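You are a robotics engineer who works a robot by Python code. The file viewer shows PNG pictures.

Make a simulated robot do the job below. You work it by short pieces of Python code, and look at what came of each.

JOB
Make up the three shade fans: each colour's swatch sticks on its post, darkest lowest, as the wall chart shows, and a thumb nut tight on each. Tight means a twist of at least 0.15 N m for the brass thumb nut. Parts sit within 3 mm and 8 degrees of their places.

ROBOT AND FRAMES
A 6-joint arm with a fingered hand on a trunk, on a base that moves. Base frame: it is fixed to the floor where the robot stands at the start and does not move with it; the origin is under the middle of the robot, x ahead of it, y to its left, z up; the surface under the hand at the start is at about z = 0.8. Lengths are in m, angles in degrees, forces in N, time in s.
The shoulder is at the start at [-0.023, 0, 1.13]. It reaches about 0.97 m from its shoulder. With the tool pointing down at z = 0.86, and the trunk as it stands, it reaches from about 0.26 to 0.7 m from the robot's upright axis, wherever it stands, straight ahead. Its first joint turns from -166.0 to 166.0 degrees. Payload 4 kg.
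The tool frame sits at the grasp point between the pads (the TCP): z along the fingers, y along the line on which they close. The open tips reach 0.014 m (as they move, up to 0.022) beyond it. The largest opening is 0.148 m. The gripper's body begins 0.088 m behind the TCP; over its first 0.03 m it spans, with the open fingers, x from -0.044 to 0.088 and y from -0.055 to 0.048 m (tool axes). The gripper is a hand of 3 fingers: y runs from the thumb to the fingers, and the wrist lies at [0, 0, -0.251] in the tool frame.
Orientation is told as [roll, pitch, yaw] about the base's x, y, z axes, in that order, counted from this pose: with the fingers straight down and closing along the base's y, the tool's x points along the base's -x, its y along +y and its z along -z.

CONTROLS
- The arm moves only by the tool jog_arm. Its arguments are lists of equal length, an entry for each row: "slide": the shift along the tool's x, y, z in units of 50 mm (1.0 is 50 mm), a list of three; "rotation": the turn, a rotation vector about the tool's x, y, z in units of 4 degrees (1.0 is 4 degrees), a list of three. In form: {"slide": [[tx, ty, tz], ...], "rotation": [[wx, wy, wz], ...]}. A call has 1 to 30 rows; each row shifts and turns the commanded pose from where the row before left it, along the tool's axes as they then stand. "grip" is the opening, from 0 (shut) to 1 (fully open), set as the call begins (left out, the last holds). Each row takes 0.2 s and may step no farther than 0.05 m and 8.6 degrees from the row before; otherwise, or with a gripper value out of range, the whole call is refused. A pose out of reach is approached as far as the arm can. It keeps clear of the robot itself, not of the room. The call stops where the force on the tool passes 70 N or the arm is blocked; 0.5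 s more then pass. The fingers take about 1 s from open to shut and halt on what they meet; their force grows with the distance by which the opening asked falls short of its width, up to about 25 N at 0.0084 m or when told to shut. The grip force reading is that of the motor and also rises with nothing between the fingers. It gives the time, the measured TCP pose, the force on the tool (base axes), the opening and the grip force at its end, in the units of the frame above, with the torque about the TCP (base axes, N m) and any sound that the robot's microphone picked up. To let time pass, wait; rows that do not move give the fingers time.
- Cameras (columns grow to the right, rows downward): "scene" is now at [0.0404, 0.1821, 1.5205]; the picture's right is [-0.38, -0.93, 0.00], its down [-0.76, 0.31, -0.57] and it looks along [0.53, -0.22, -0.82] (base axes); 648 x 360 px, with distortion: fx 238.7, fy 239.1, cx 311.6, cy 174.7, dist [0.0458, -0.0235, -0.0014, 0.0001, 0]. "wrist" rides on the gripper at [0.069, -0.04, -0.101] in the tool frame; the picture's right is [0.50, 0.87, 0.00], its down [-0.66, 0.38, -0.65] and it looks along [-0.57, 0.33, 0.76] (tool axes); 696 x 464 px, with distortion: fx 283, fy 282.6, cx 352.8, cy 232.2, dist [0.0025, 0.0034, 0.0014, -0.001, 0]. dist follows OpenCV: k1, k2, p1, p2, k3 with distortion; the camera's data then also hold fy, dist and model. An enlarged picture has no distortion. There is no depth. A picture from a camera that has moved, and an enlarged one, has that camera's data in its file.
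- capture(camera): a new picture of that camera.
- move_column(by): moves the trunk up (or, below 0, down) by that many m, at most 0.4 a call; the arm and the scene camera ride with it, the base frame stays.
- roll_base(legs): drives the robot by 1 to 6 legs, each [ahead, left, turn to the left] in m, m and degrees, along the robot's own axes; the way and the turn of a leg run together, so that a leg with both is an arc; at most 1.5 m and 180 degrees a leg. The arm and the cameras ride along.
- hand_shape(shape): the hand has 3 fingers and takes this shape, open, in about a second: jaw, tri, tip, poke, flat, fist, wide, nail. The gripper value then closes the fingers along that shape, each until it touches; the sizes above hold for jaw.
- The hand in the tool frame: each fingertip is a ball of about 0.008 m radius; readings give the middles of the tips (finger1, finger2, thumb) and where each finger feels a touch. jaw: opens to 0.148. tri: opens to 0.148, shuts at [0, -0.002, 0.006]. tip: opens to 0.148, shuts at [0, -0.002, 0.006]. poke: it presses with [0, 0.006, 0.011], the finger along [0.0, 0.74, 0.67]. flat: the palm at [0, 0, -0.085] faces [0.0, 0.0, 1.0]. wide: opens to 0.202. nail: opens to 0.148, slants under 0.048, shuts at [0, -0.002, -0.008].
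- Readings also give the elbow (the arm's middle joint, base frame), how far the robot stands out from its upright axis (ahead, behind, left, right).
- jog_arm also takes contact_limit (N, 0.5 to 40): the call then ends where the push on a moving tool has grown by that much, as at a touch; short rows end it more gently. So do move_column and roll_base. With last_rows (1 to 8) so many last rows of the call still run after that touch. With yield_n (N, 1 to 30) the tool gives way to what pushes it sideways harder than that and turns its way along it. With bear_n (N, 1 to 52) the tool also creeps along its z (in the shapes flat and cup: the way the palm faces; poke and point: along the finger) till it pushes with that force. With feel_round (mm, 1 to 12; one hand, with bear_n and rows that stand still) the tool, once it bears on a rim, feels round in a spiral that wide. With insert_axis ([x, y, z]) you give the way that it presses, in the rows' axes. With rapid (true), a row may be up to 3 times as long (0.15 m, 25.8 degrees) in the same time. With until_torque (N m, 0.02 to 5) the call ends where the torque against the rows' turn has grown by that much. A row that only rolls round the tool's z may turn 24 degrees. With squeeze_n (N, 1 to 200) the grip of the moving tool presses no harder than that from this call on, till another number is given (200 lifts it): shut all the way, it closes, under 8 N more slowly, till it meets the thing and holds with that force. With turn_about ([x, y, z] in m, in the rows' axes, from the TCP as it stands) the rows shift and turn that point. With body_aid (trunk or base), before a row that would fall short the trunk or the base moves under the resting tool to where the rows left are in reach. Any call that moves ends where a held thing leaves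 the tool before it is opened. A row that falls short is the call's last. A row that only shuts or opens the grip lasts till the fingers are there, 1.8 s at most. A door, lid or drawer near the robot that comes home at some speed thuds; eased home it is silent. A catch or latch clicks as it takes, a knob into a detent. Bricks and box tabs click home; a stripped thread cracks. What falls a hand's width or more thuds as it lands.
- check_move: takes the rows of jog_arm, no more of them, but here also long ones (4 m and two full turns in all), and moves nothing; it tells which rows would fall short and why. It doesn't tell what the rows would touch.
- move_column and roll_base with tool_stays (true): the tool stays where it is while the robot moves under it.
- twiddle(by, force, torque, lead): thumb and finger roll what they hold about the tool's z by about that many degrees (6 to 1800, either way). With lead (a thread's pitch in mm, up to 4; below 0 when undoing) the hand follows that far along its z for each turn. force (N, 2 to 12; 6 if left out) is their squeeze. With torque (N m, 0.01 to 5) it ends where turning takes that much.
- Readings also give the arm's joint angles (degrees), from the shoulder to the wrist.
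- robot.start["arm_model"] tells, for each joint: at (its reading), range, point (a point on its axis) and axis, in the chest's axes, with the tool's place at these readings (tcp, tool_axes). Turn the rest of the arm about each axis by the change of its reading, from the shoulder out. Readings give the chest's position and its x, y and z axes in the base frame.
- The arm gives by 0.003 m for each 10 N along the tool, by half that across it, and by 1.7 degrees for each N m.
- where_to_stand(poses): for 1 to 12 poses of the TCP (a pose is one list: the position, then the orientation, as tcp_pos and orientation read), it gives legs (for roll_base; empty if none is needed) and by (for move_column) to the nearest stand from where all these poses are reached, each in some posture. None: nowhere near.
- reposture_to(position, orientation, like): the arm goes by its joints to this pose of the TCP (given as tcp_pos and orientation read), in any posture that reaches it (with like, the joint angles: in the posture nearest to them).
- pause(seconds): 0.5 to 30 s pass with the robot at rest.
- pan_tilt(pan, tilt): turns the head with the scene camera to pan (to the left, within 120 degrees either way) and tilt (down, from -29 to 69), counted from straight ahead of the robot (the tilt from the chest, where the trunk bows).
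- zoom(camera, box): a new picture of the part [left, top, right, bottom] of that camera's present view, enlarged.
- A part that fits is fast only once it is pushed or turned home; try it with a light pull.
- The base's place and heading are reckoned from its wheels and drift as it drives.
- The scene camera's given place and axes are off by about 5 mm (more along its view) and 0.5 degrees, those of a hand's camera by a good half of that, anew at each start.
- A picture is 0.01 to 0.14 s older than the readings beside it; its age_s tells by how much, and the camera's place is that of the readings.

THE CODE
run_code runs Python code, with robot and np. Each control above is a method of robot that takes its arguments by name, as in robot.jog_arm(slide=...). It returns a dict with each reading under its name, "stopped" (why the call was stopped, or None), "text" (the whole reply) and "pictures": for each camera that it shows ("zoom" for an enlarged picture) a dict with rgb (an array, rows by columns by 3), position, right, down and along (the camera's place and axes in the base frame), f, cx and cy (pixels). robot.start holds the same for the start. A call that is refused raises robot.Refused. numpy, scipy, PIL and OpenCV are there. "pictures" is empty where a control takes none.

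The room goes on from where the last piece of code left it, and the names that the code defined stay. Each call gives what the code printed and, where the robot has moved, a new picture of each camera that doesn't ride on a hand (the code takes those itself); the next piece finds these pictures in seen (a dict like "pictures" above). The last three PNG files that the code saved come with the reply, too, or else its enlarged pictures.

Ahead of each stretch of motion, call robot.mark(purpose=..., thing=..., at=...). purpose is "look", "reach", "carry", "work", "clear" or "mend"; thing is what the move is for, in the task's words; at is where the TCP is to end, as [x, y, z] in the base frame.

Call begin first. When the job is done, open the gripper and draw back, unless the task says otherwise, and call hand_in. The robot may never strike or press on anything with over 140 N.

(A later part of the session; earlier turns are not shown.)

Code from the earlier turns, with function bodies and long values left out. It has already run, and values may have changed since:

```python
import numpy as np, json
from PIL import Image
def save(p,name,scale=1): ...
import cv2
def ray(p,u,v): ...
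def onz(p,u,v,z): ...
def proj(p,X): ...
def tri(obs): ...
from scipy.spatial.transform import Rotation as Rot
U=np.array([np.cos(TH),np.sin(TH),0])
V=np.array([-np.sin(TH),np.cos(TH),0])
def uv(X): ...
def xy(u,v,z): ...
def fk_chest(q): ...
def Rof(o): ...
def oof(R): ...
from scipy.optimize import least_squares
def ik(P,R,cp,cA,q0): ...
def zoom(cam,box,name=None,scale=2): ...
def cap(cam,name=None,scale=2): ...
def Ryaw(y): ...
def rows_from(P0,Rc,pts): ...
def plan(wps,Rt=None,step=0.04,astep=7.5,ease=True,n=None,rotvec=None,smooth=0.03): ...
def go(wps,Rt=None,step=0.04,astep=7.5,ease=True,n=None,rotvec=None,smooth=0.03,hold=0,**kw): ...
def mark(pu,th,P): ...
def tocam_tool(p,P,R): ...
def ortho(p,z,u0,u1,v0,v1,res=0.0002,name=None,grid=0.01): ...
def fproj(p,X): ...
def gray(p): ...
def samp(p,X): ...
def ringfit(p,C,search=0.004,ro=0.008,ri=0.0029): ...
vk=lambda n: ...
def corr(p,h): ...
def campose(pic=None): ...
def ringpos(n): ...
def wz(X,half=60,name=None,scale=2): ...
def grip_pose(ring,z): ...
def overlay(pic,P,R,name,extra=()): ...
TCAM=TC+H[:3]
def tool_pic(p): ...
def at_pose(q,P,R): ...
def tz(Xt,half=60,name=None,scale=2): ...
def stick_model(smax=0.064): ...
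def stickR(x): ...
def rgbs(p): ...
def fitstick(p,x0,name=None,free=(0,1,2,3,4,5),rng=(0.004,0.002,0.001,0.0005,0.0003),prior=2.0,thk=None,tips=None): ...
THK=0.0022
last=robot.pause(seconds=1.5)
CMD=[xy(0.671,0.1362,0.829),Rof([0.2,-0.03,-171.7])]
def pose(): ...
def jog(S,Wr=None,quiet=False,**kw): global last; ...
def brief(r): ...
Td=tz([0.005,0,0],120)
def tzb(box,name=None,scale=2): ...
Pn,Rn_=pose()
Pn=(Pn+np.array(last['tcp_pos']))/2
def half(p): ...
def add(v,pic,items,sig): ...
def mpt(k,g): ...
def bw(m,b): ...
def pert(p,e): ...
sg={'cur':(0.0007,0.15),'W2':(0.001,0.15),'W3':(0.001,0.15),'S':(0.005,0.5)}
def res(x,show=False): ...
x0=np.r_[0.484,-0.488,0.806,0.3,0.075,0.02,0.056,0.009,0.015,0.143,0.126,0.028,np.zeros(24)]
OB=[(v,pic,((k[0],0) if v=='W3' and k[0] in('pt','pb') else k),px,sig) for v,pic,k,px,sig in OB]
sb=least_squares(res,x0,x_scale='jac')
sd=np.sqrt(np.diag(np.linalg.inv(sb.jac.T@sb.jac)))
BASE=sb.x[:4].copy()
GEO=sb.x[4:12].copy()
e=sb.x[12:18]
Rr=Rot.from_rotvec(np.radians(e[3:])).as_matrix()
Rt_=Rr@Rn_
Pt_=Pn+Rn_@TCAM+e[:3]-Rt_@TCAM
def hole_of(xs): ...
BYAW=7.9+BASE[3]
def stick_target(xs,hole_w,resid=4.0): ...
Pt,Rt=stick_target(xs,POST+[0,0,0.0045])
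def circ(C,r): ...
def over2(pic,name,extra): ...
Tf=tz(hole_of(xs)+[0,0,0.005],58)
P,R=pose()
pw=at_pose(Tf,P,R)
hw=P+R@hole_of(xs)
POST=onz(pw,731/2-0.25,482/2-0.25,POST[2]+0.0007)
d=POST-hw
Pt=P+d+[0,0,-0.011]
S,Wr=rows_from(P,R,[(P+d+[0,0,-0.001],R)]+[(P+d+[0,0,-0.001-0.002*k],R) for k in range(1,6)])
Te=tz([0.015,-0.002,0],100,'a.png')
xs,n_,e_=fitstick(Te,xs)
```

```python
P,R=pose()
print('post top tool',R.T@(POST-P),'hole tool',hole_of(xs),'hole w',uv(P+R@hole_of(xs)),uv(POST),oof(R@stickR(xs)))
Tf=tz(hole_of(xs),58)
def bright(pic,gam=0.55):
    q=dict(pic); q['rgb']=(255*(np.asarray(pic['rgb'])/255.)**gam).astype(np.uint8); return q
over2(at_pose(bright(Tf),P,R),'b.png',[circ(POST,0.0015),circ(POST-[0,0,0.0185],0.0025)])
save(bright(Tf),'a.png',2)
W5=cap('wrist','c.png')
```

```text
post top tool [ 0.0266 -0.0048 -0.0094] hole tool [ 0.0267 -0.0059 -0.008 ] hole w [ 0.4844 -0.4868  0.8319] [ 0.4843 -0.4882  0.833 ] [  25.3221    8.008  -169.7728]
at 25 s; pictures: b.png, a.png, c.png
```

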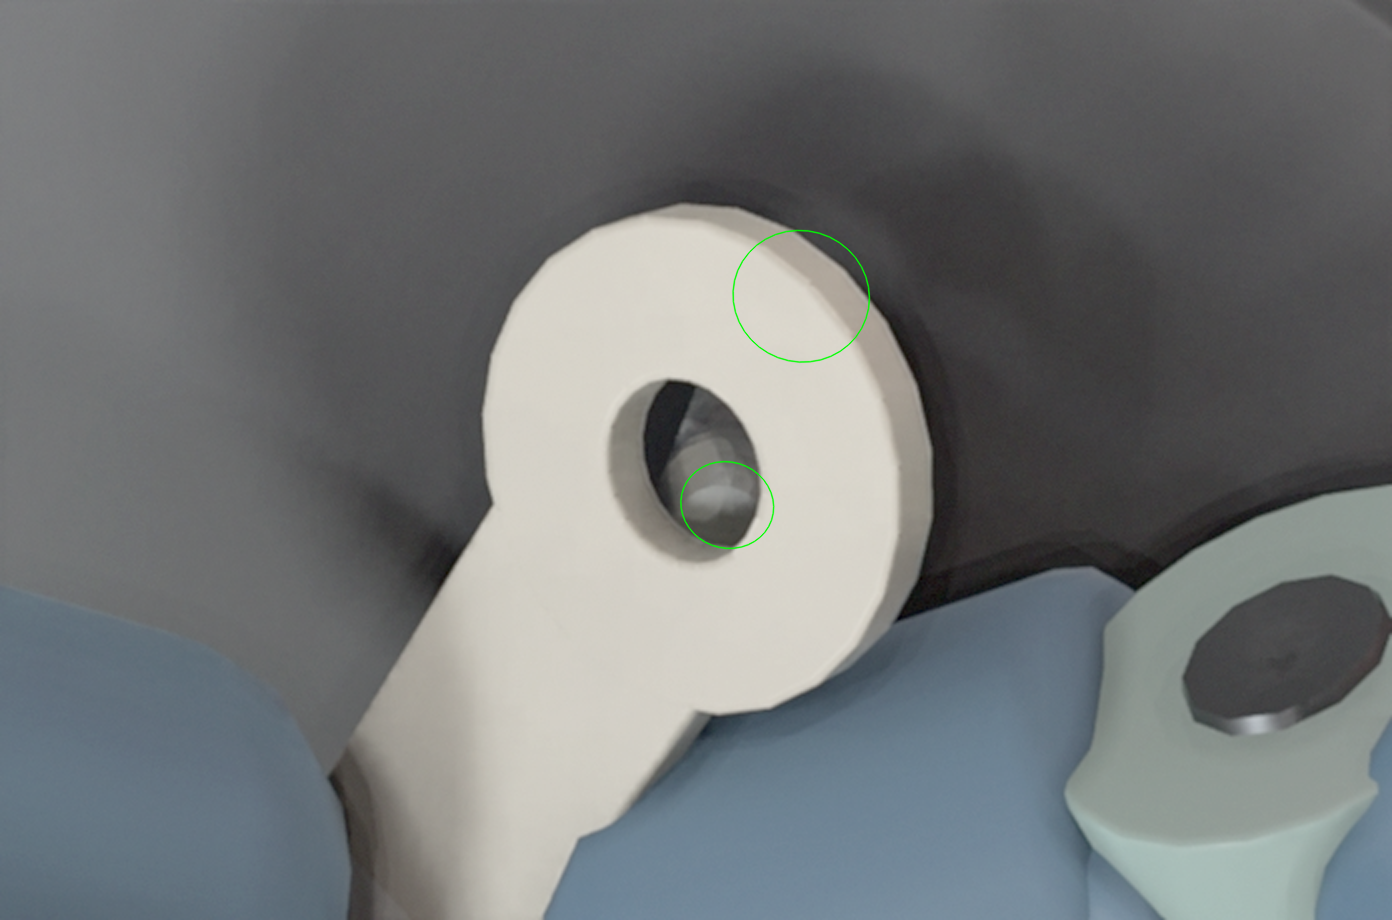

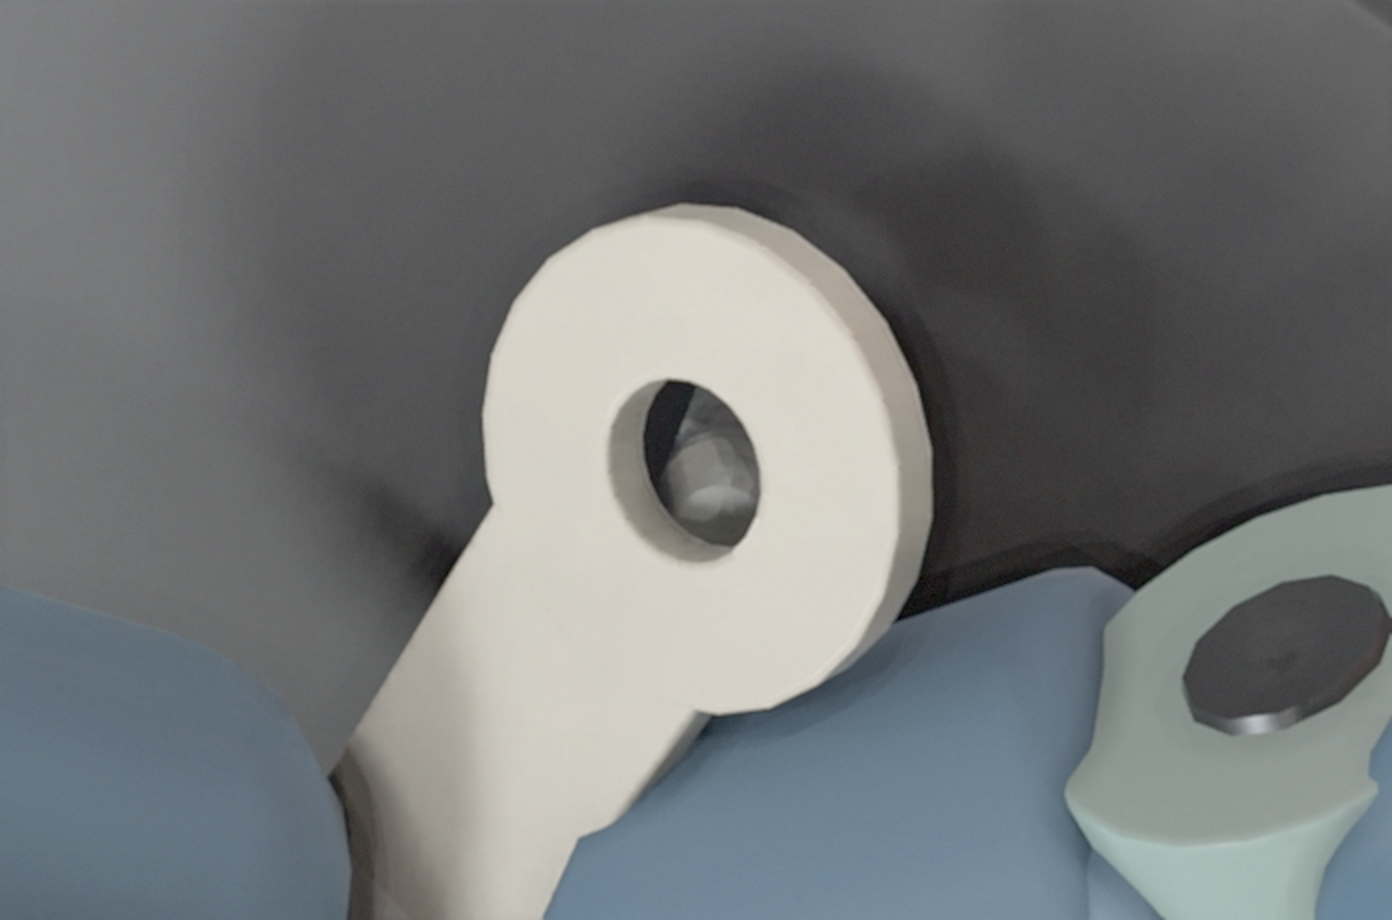

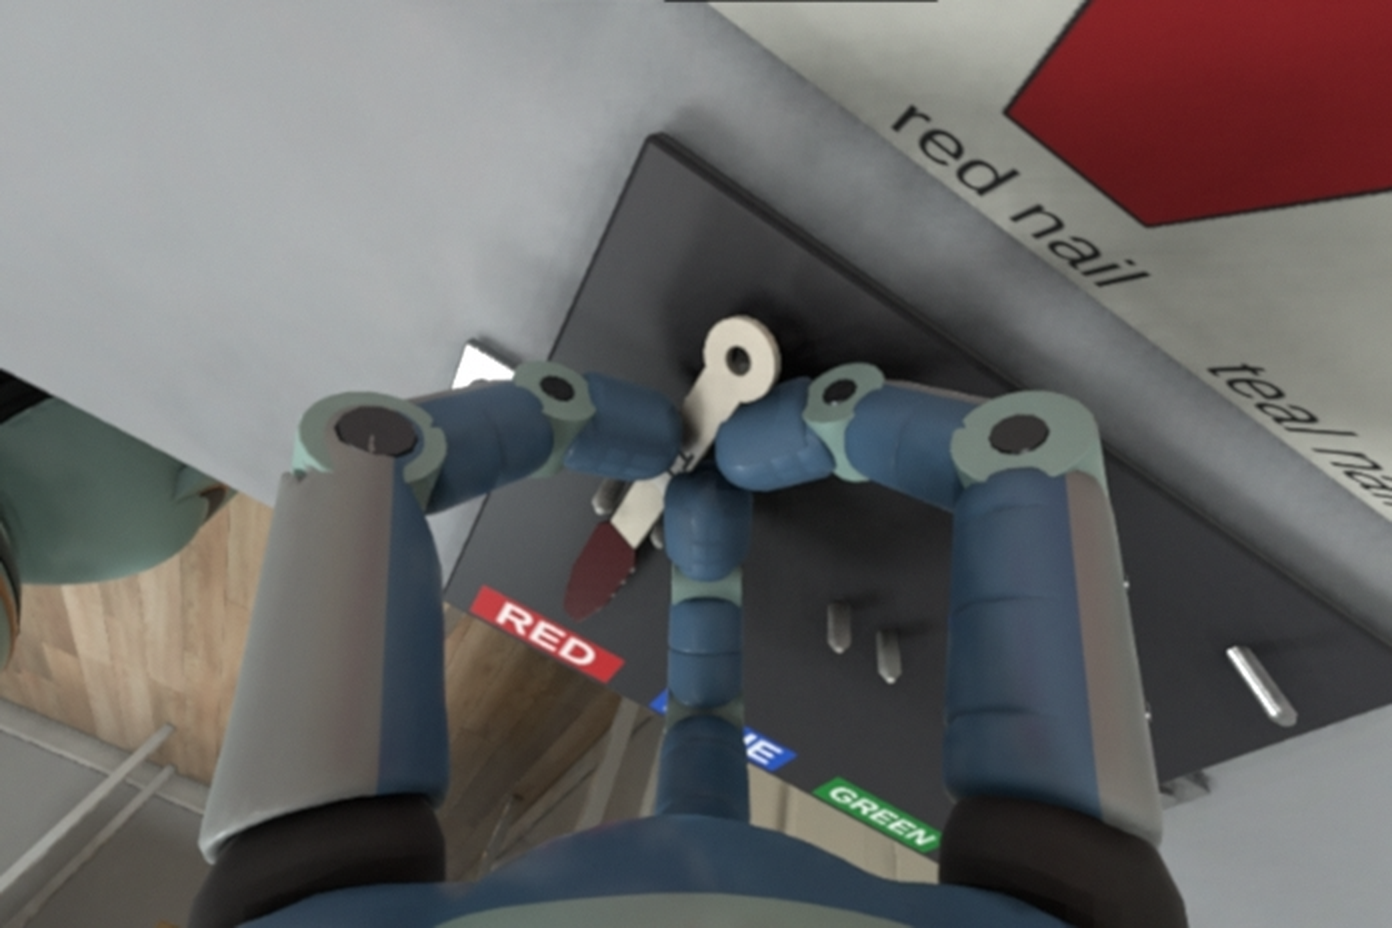

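```python
Rs=stickR(xs); o,d=ray(Tf,720/2-0.25,527/2-0.25); n=Rs[:,2]; b0=xs[:3]+n*THK
for dz in (0,0.0005,0.001):
    X=o+d*((b0+n*dz-o)@n)/(d@n); print(dz,'tool',X,'in stick',Rs.T@(X-xs[:3]),'world',uv(P+R@X))
B1=tzb([220,270,340,350],'a.png')
B2=tzb([395,285,675,440],'b.png')
print(fitstick(Tf,xs), fitstick(tz([0.0,0,0],150),xs,'c.png'))
```

```text
0 tool [ 0.025  -0.0039 -0.0078] in stick [-0.0019  0.0014  0.0022] world [ 0.4827 -0.4886  0.8312]
0.0005 tool [ 0.0247 -0.0037 -0.0072] in stick [-0.0023  0.0012  0.0027] world [ 0.4824 -0.4887  0.8307]
0.001 tool [ 0.0244 -0.0035 -0.0067] in stick [-0.0026  0.0011  0.0032] world [ 0.4821 -0.4888  0.8301]
(array([  0.0265,  -0.0065,  -0.0086,   0.8312,   7.9836, -38.6456]), 58, 0.022) (array([  0.0268,  -0.0067,  -0.0094,   1.3511,   8.5917, -38.649 ]), 83, 0.029)
at 25 s; pictures: a.png, b.png, c.png
```

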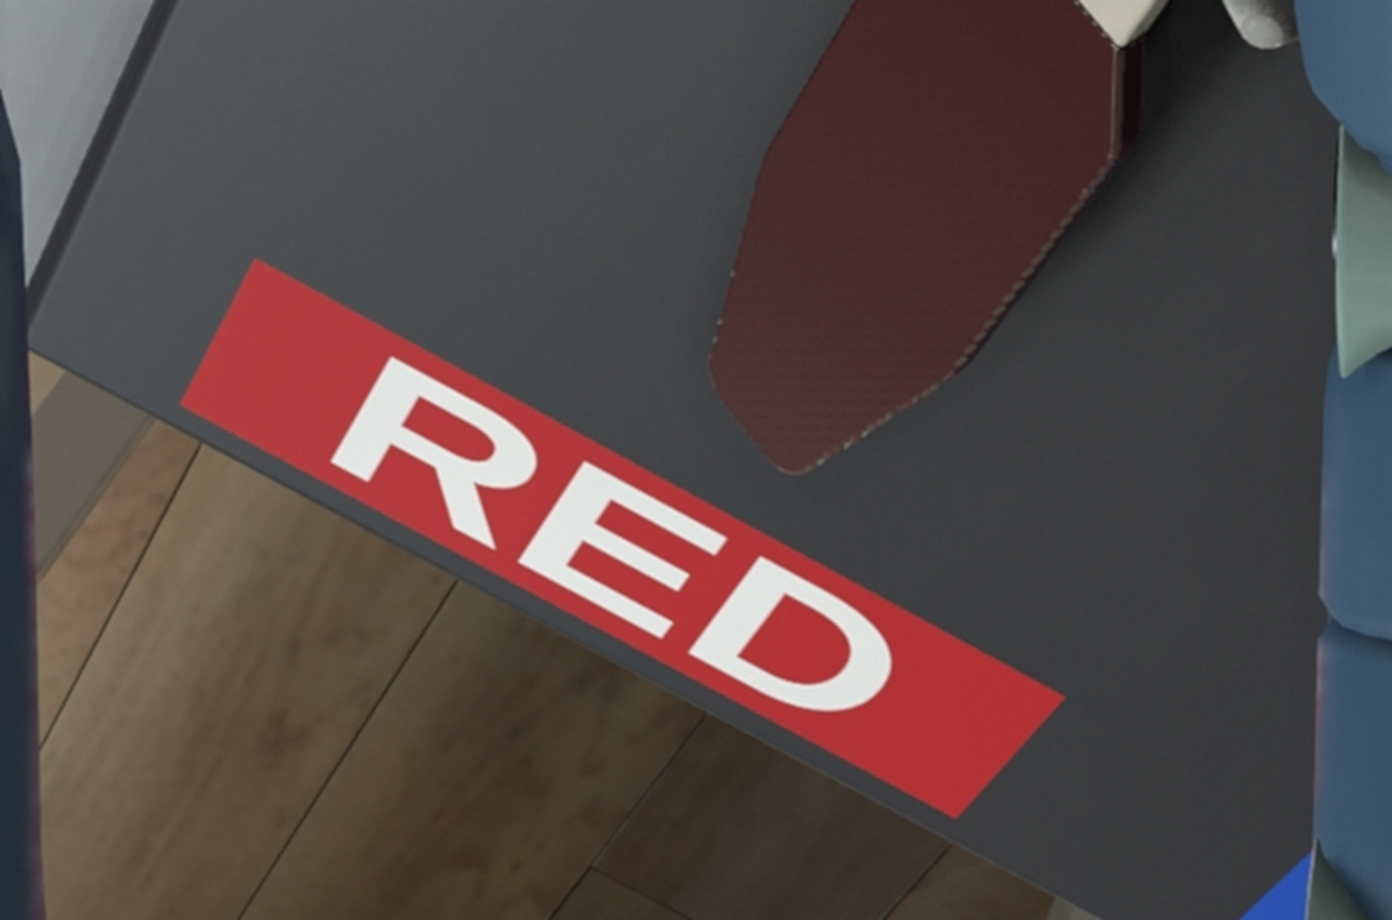

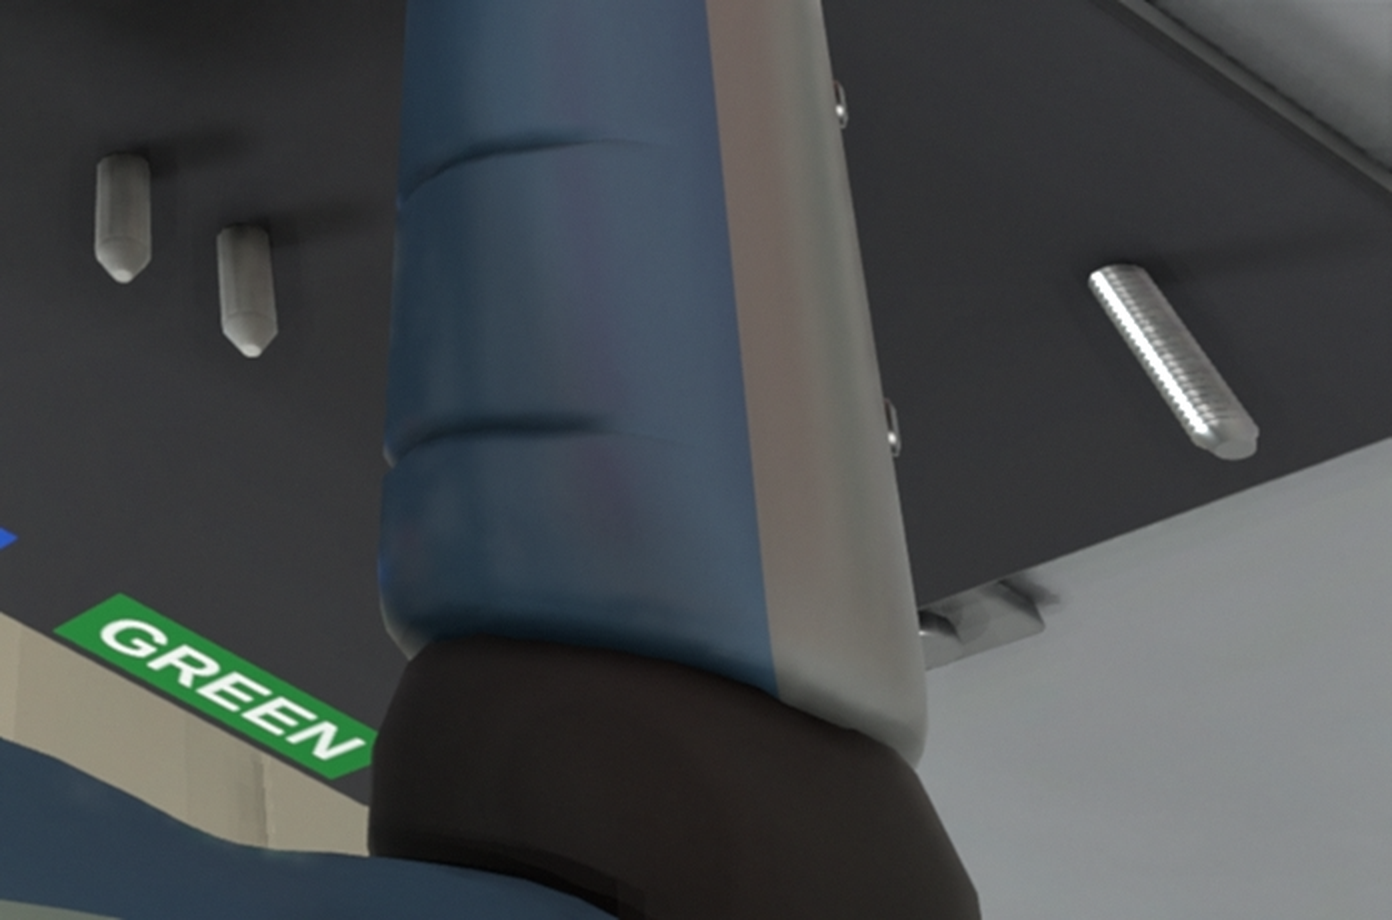

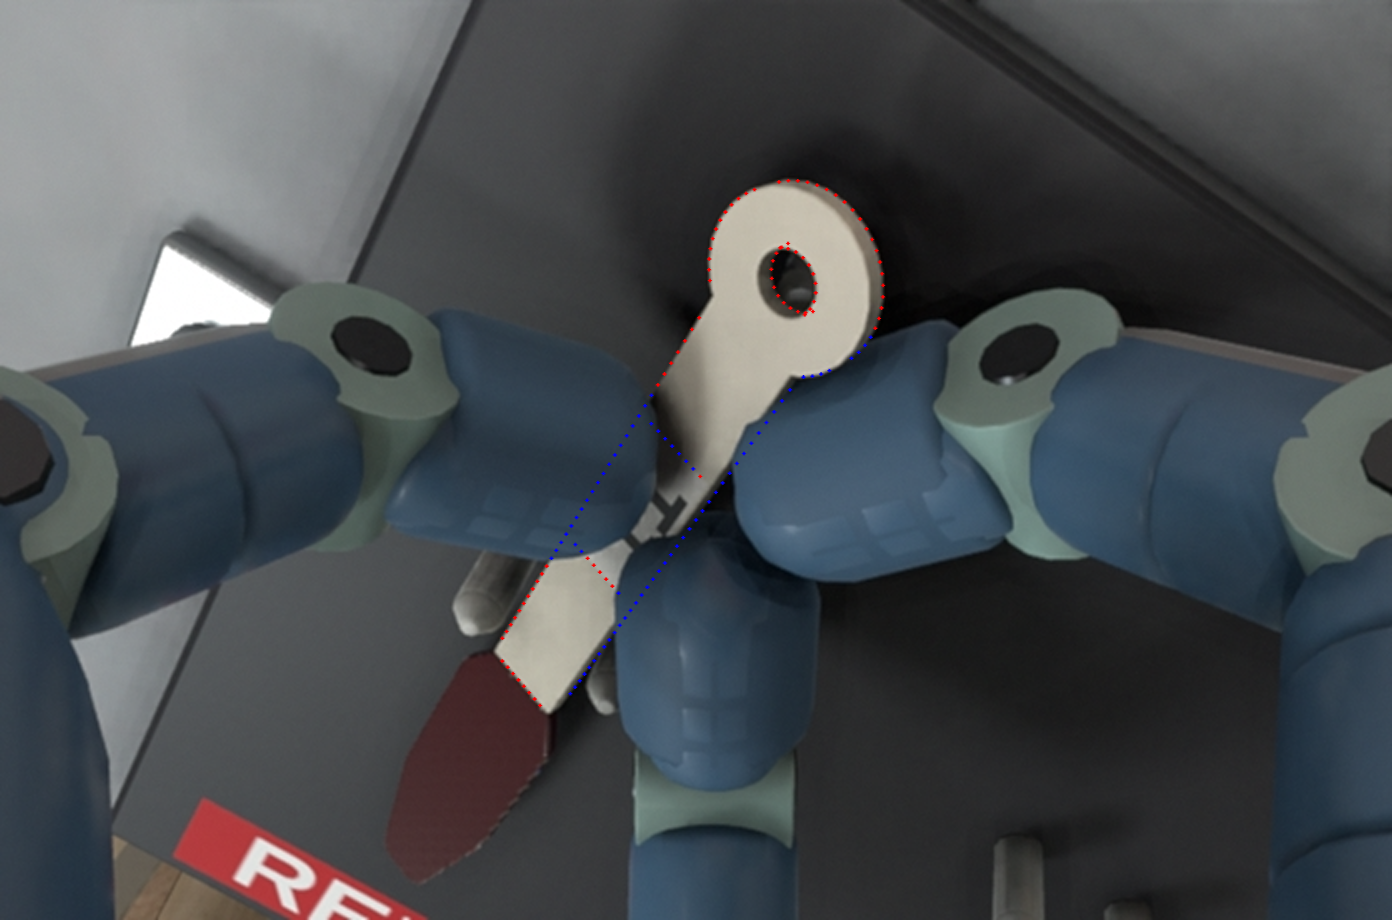

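```python
P,R=pose(); P2=(P+np.array(last['tcp_pos']))/2; R2=Rof([-13.55,0.4,-172.3])
add('c2',at_pose(B1,P2,R2),{('L',0,1,1):(255,258),('L',0,0,1):(180,405),('L',0,0,-1):(956,819),('L',0,1,-1):(1065,698)},1.0)
add('c2',at_pose(B2,P2,R2),{('pt',2):(1238,446),('pb',2):(1117,277),('qt',1,1):(123,277),('qt',1,-1):(252,351),('L',2,1,1):(120,593),('L',2,0,1):(53,631),('L',2,0,-1):(333,779),('L',1,1,-1):(18,537)},0.8)
add('c2',at_pose(Tf,P2,R2),{('pt',0):(720,527)},2.5)
vn=['cur','W2','W3','S','c2']; sg['c2']=(0.0008,0.2)
x0=np.r_[sb.x,np.zeros(6)]
sb=least_squares(res,x0,x_scale='jac'); _=res(sb.x,True)
sd=np.sqrt(np.diag(np.linalg.inv(sb.jac.T@sb.jac)))
print(sb.x[:4],sd[:4]); print(sb.x[4:12],sd[4:12]); print(sb.x[12:].reshape(-1,6), np.sqrt(np.mean(sb.fun**2)))
BASE=sb.x[:4].copy(); GEO=sb.x[4:12].copy()
e=sb.x[-6:]; Rt_=Rot.from_rotvec(np.radians(e[3:])).as_matrix()@R2; Pt_=P2+R2@TCAM+e[:3]-Rt_@TCAM
ptool=Rt_.T@(bw(mpt(('pt',0),GEO),BASE)-Pt_)
print('post top in tool',ptool,uv(Pt_),oof(Rt_),'in stick',Rs.T@(ptool-xs[:3]))
print('tail tip z',(Pt_+Rt_@(xs[:3]+Rs@[-0.12,-0.004,THK]))[2])
```

```text
cur ('L', 0, 0, 1) [-0.5 -1.1]
W2 ('pb', 2) [ 0.5 -1.5]
W3 ('qt', 1, 1) [ 1.  -0.4]
S ('L', 1, 1, -1) [-1.  -0.7]
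c2 ('L', 0, 1, 1) [-0.   1.1]
c2 ('pb', 2) [1.2 0.5]
c2 ('pt', 0) [ 0.6 -3.3]
[ 0.4838 -0.4874  0.8126  0.2273] [0.0005 0.0006 0.0007 0.0966]
[0.0743 0.0189 0.0555 0.0087 0.0154 0.1441 0.1275 0.0277] [0.0003 0.0002 0.0003 0.0001 0.0002 0.0006 0.0005 0.0001]
[[-0.0003 -0.0005 -0.0006  0.0592 -0.2642 -0.0591]
 [ 0.0001 -0.0008  0.0009 -0.1302 -0.0144  0.0378]
 [-0.0003 -0.      0.0002 -0.0614  0.0373 -0.0555]
 [-0.0041  0.0034  0.004  -0.0979  0.0623  0.1623]
 [ 0.0007  0.0011  0.     -0.0578 -0.1629 -0.0864]] 0.5699879380966292
post top in tool [ 0.0255 -0.0043 -0.0085] [ 0.4584 -0.4895  0.822 ] [ -13.471     0.5537 -172.3857] in stick [-0.0012  0.0015  0.0015]
tail tip z 0.8109306697375723
at 25 s; pictures: none, as the robot has not moved
```

```python
P,R=pose()
d=R@Rs@np.array([-0.0015,0.0013,-0.0004]); d[2]=0; print(uv(d))
mark('mend','swatch stick 11',P+d-[0,0,0.001])
S,Wr=rows_from(P,R,[(P+0.3*d+[0,0,0.0008],R),(P+d+[0,0,0.0008],R),(P+d+[0,0,-0.0002],R),(P+d+[0,0,-0.0012],R)])
r=jog(S,Wr)
Te=tz([0.015,-0.002,0],100)
xs,n_,e_=fitstick(Te,xs); print(xs,n_,e_)
Tf=tz(hole_of(xs),58); save(bright(Tf),'a.png',2)
A3=zoom('scene',[400,145,455,185],'c.png')
```

```text
[-0.0016 -0.0011  0.    ]
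t 26.4 uvz [ 0.4552 -0.4914  0.8201] cmd [ 0.4561 -0.4917  0.8215] ori [-13.6, 0.5, -172.3] F [-0.2, 0.2, 0.2]  gap 0.0117 gf 5.3 
   tips [[0.0111, 0.0071, -0.0112], [-0.0062, 0.0065, -0.0115], [0.0001, -0.0144, -0.0085]] touch [None, [-0.0053, -0.0001, -0.0075], [-0.0039, -0.0086, -0.0018]]
[  0.0267  -0.0065  -0.0085   0.9326   7.5146 -38.8596] 71 0.027
at 26 s; pictures: scene, a.png, c.png
```

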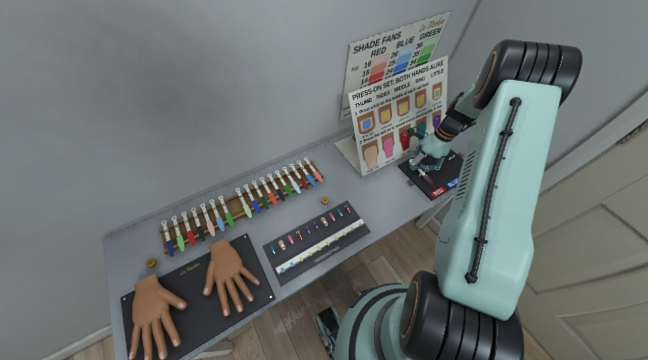

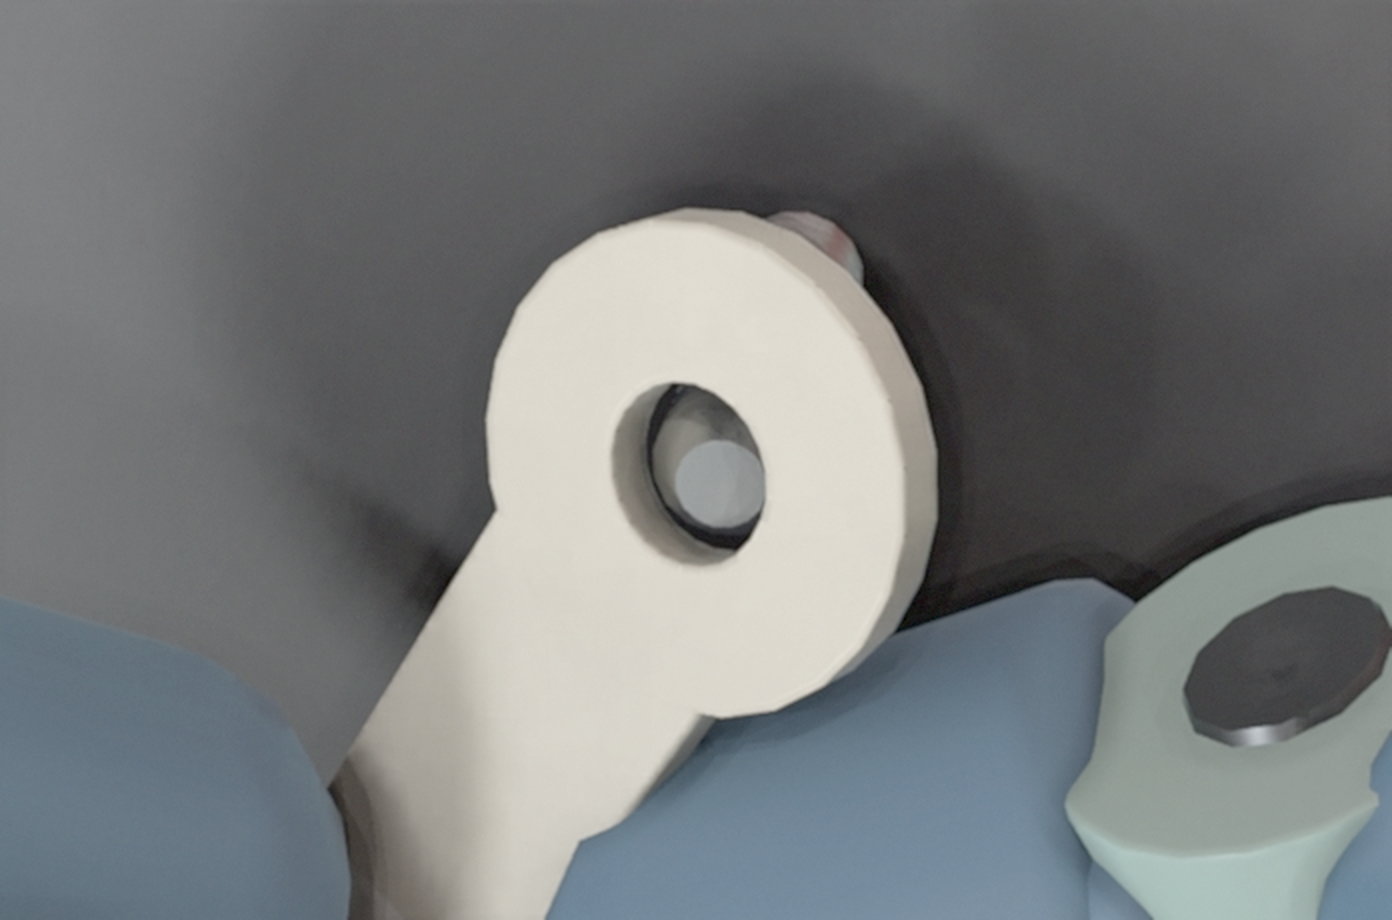

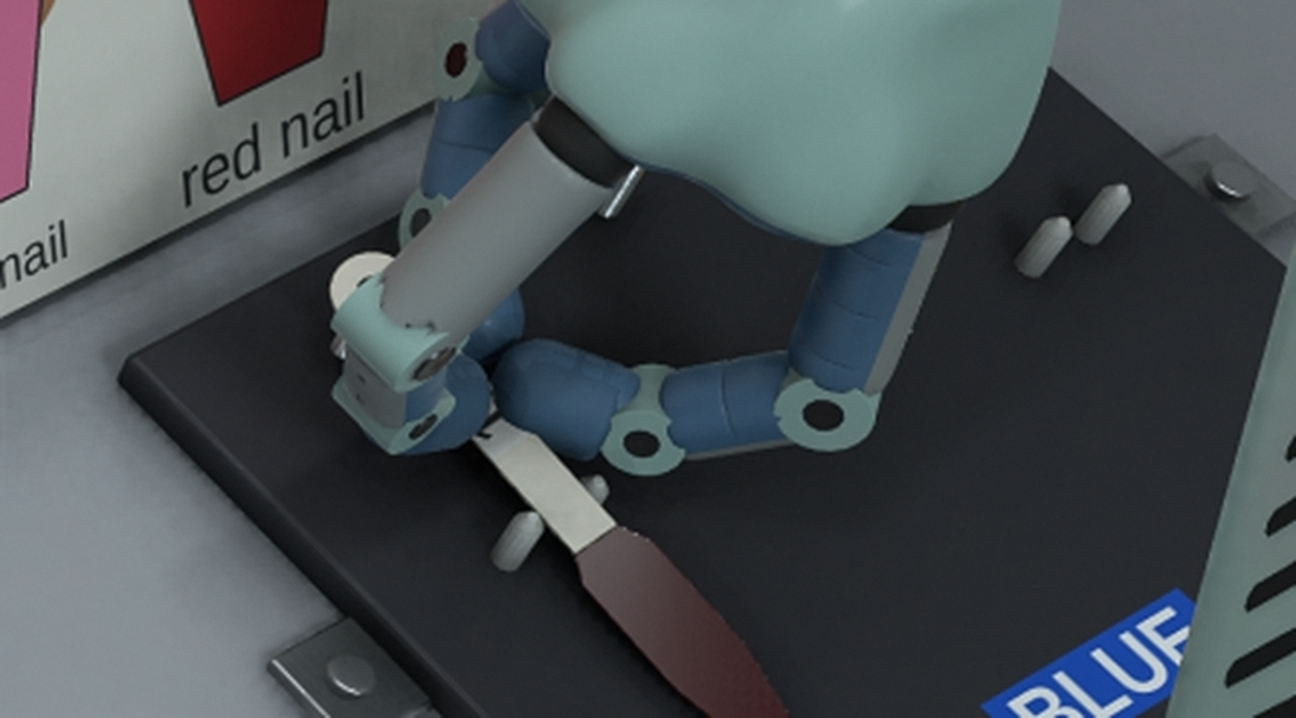

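```python
P,R=pose(); h=hole_of(xs); hw=P+R@h
R1=Rot.from_euler('z',-1.5,degrees=True).as_matrix()@R
P1=hw+xy(0,-0.0003,-0.0025)-R1@h
mark('carry','swatch stick 11',P1)
go([P1],R1,n=2,ease=False)
Te=tz([0.015,-0.002,0],100)
xs,n_,e_=fitstick(Te,xs); print(xs,n_,e_)
Tf=tz(hole_of(xs),58); save(bright(Tf),'a.png',2)
```

```text
t 27.2 uvz [ 0.4544 -0.4912  0.8183] cmd [ 0.456  -0.4913  0.819 ] ori [-13.4, 0.4, -173.7] F [-0.2, 0.1, 0.6]  gap 0.0117 gf 5.4 
   tips [[0.0111, 0.0071, -0.0112], [-0.0062, 0.0065, -0.0115], [0.0001, -0.0144, -0.0085]] touch [None, [-0.0055, -0.0007, -0.0069], [-0.0045, -0.0091, -0.001]]
[  0.0269  -0.0061  -0.0082   0.8661   6.4538 -38.3684] 70 0.018
at 27 s; pictures: scene, a.png
```

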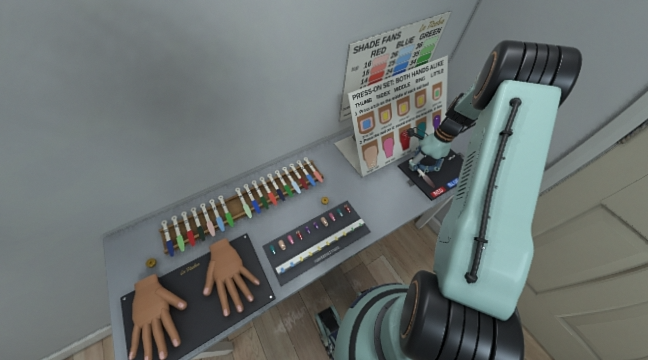

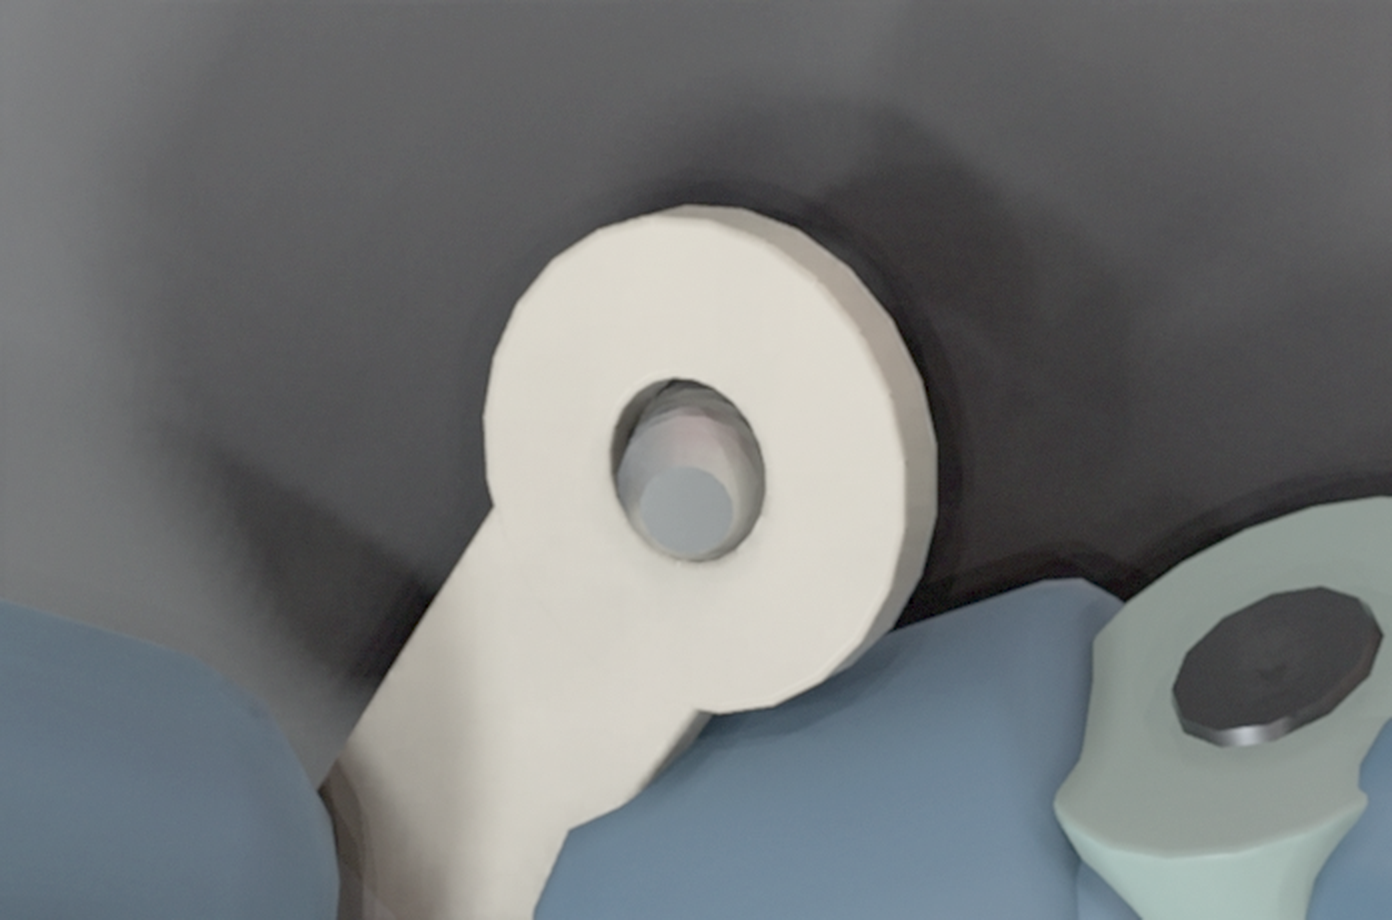

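```python
mark('clear','swatch stick 11',CMD[0])
r=jog([[0,0,0]],grip=0.17)
Te=tz([0.005,-0.002,0],130,'a.png')
A3=zoom('scene',[400,145,455,185],'c.png')
P,R=pose()
g=R.T@(xy(BASE[0],BASE[1],BASE[2]+THK)-P); print(g)
print(fitstick(Te,[*g,-2,0,-13.5]))
```

```text
t 28.2 uvz [ 0.4546 -0.4911  0.8182] cmd [ 0.456  -0.4913  0.819 ] ori [-13.4, 0.4, -173.7] F [0.6, -0.4, -0.4] [-0.06, 0.27, 0.23] gap 0.0248 gf 0.2 
[ 0.0277 -0.0035  0.0052]
(array([  0.0258,  -0.001 ,   0.0085,  -1.2198,  -1.3175, -13.1615]), 81, 0.056)
at 28 s; pictures: scene, a.png, c.png
```

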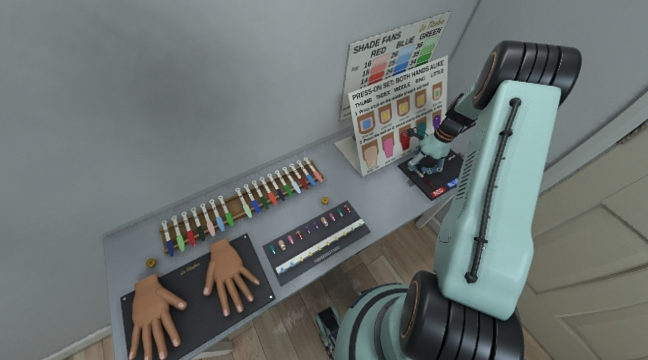

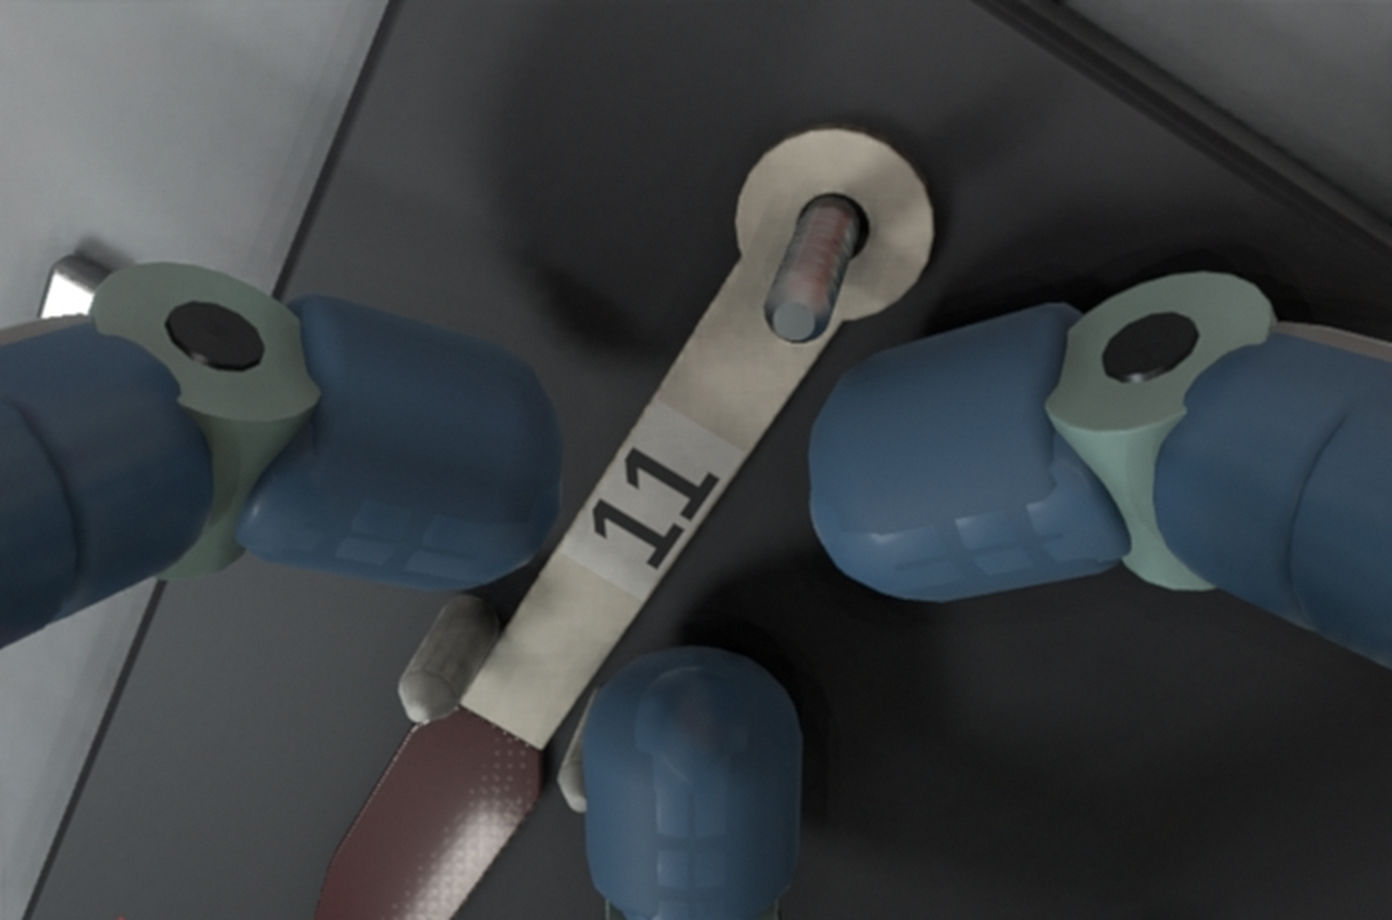

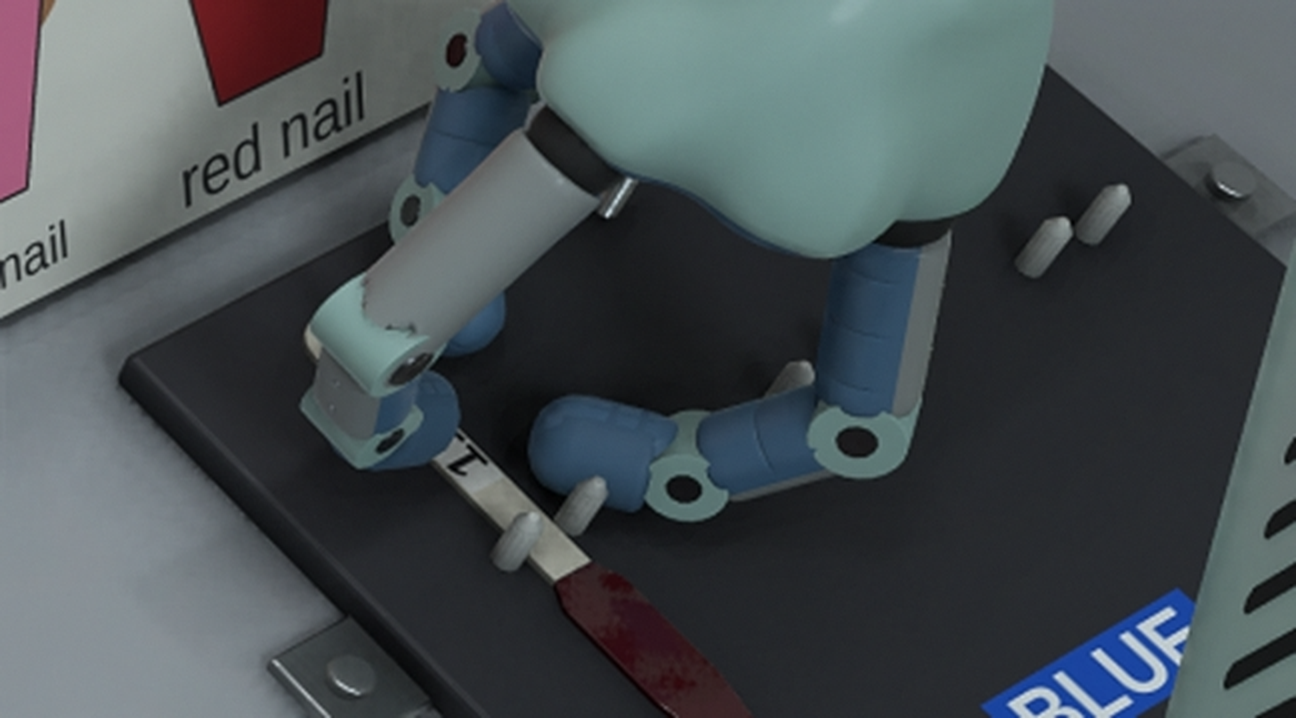

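```python
for th in (0.0,0.001,0.0022): print(th,fitstick(Te,[0.0258,-0.001,0.007,-1.2,-0.5,-13.3],thk=th))
x_=fitstick(Te,[0.0258,-0.001,0.007,-1.2,-0.5,-13.3],thk=0,name='c.png')[0]
Tf=tz(x_[:3]-[0,0,0.006],58); save(bright(Tf),'a.png',2)
B3=tzb([215,225,345,345]); save(bright(B3,0.7),'b.png',2)
B4=tzb([395,285,675,440])
```

```text
0.0 (array([  0.0271,  -0.0019,   0.0061,  -1.3149,  -0.3125, -12.9371]), 116, 0.031)
0.001 (array([  0.0265,  -0.0015,   0.0071,  -1.2593,  -0.7599, -12.6796]), 110, 0.036)
0.0022 (array([  0.0257,  -0.001 ,   0.0086,  -1.2139,  -1.3669, -13.0926]), 86, 0.058)
at 28 s; pictures: c.png, a.png, b.png
```

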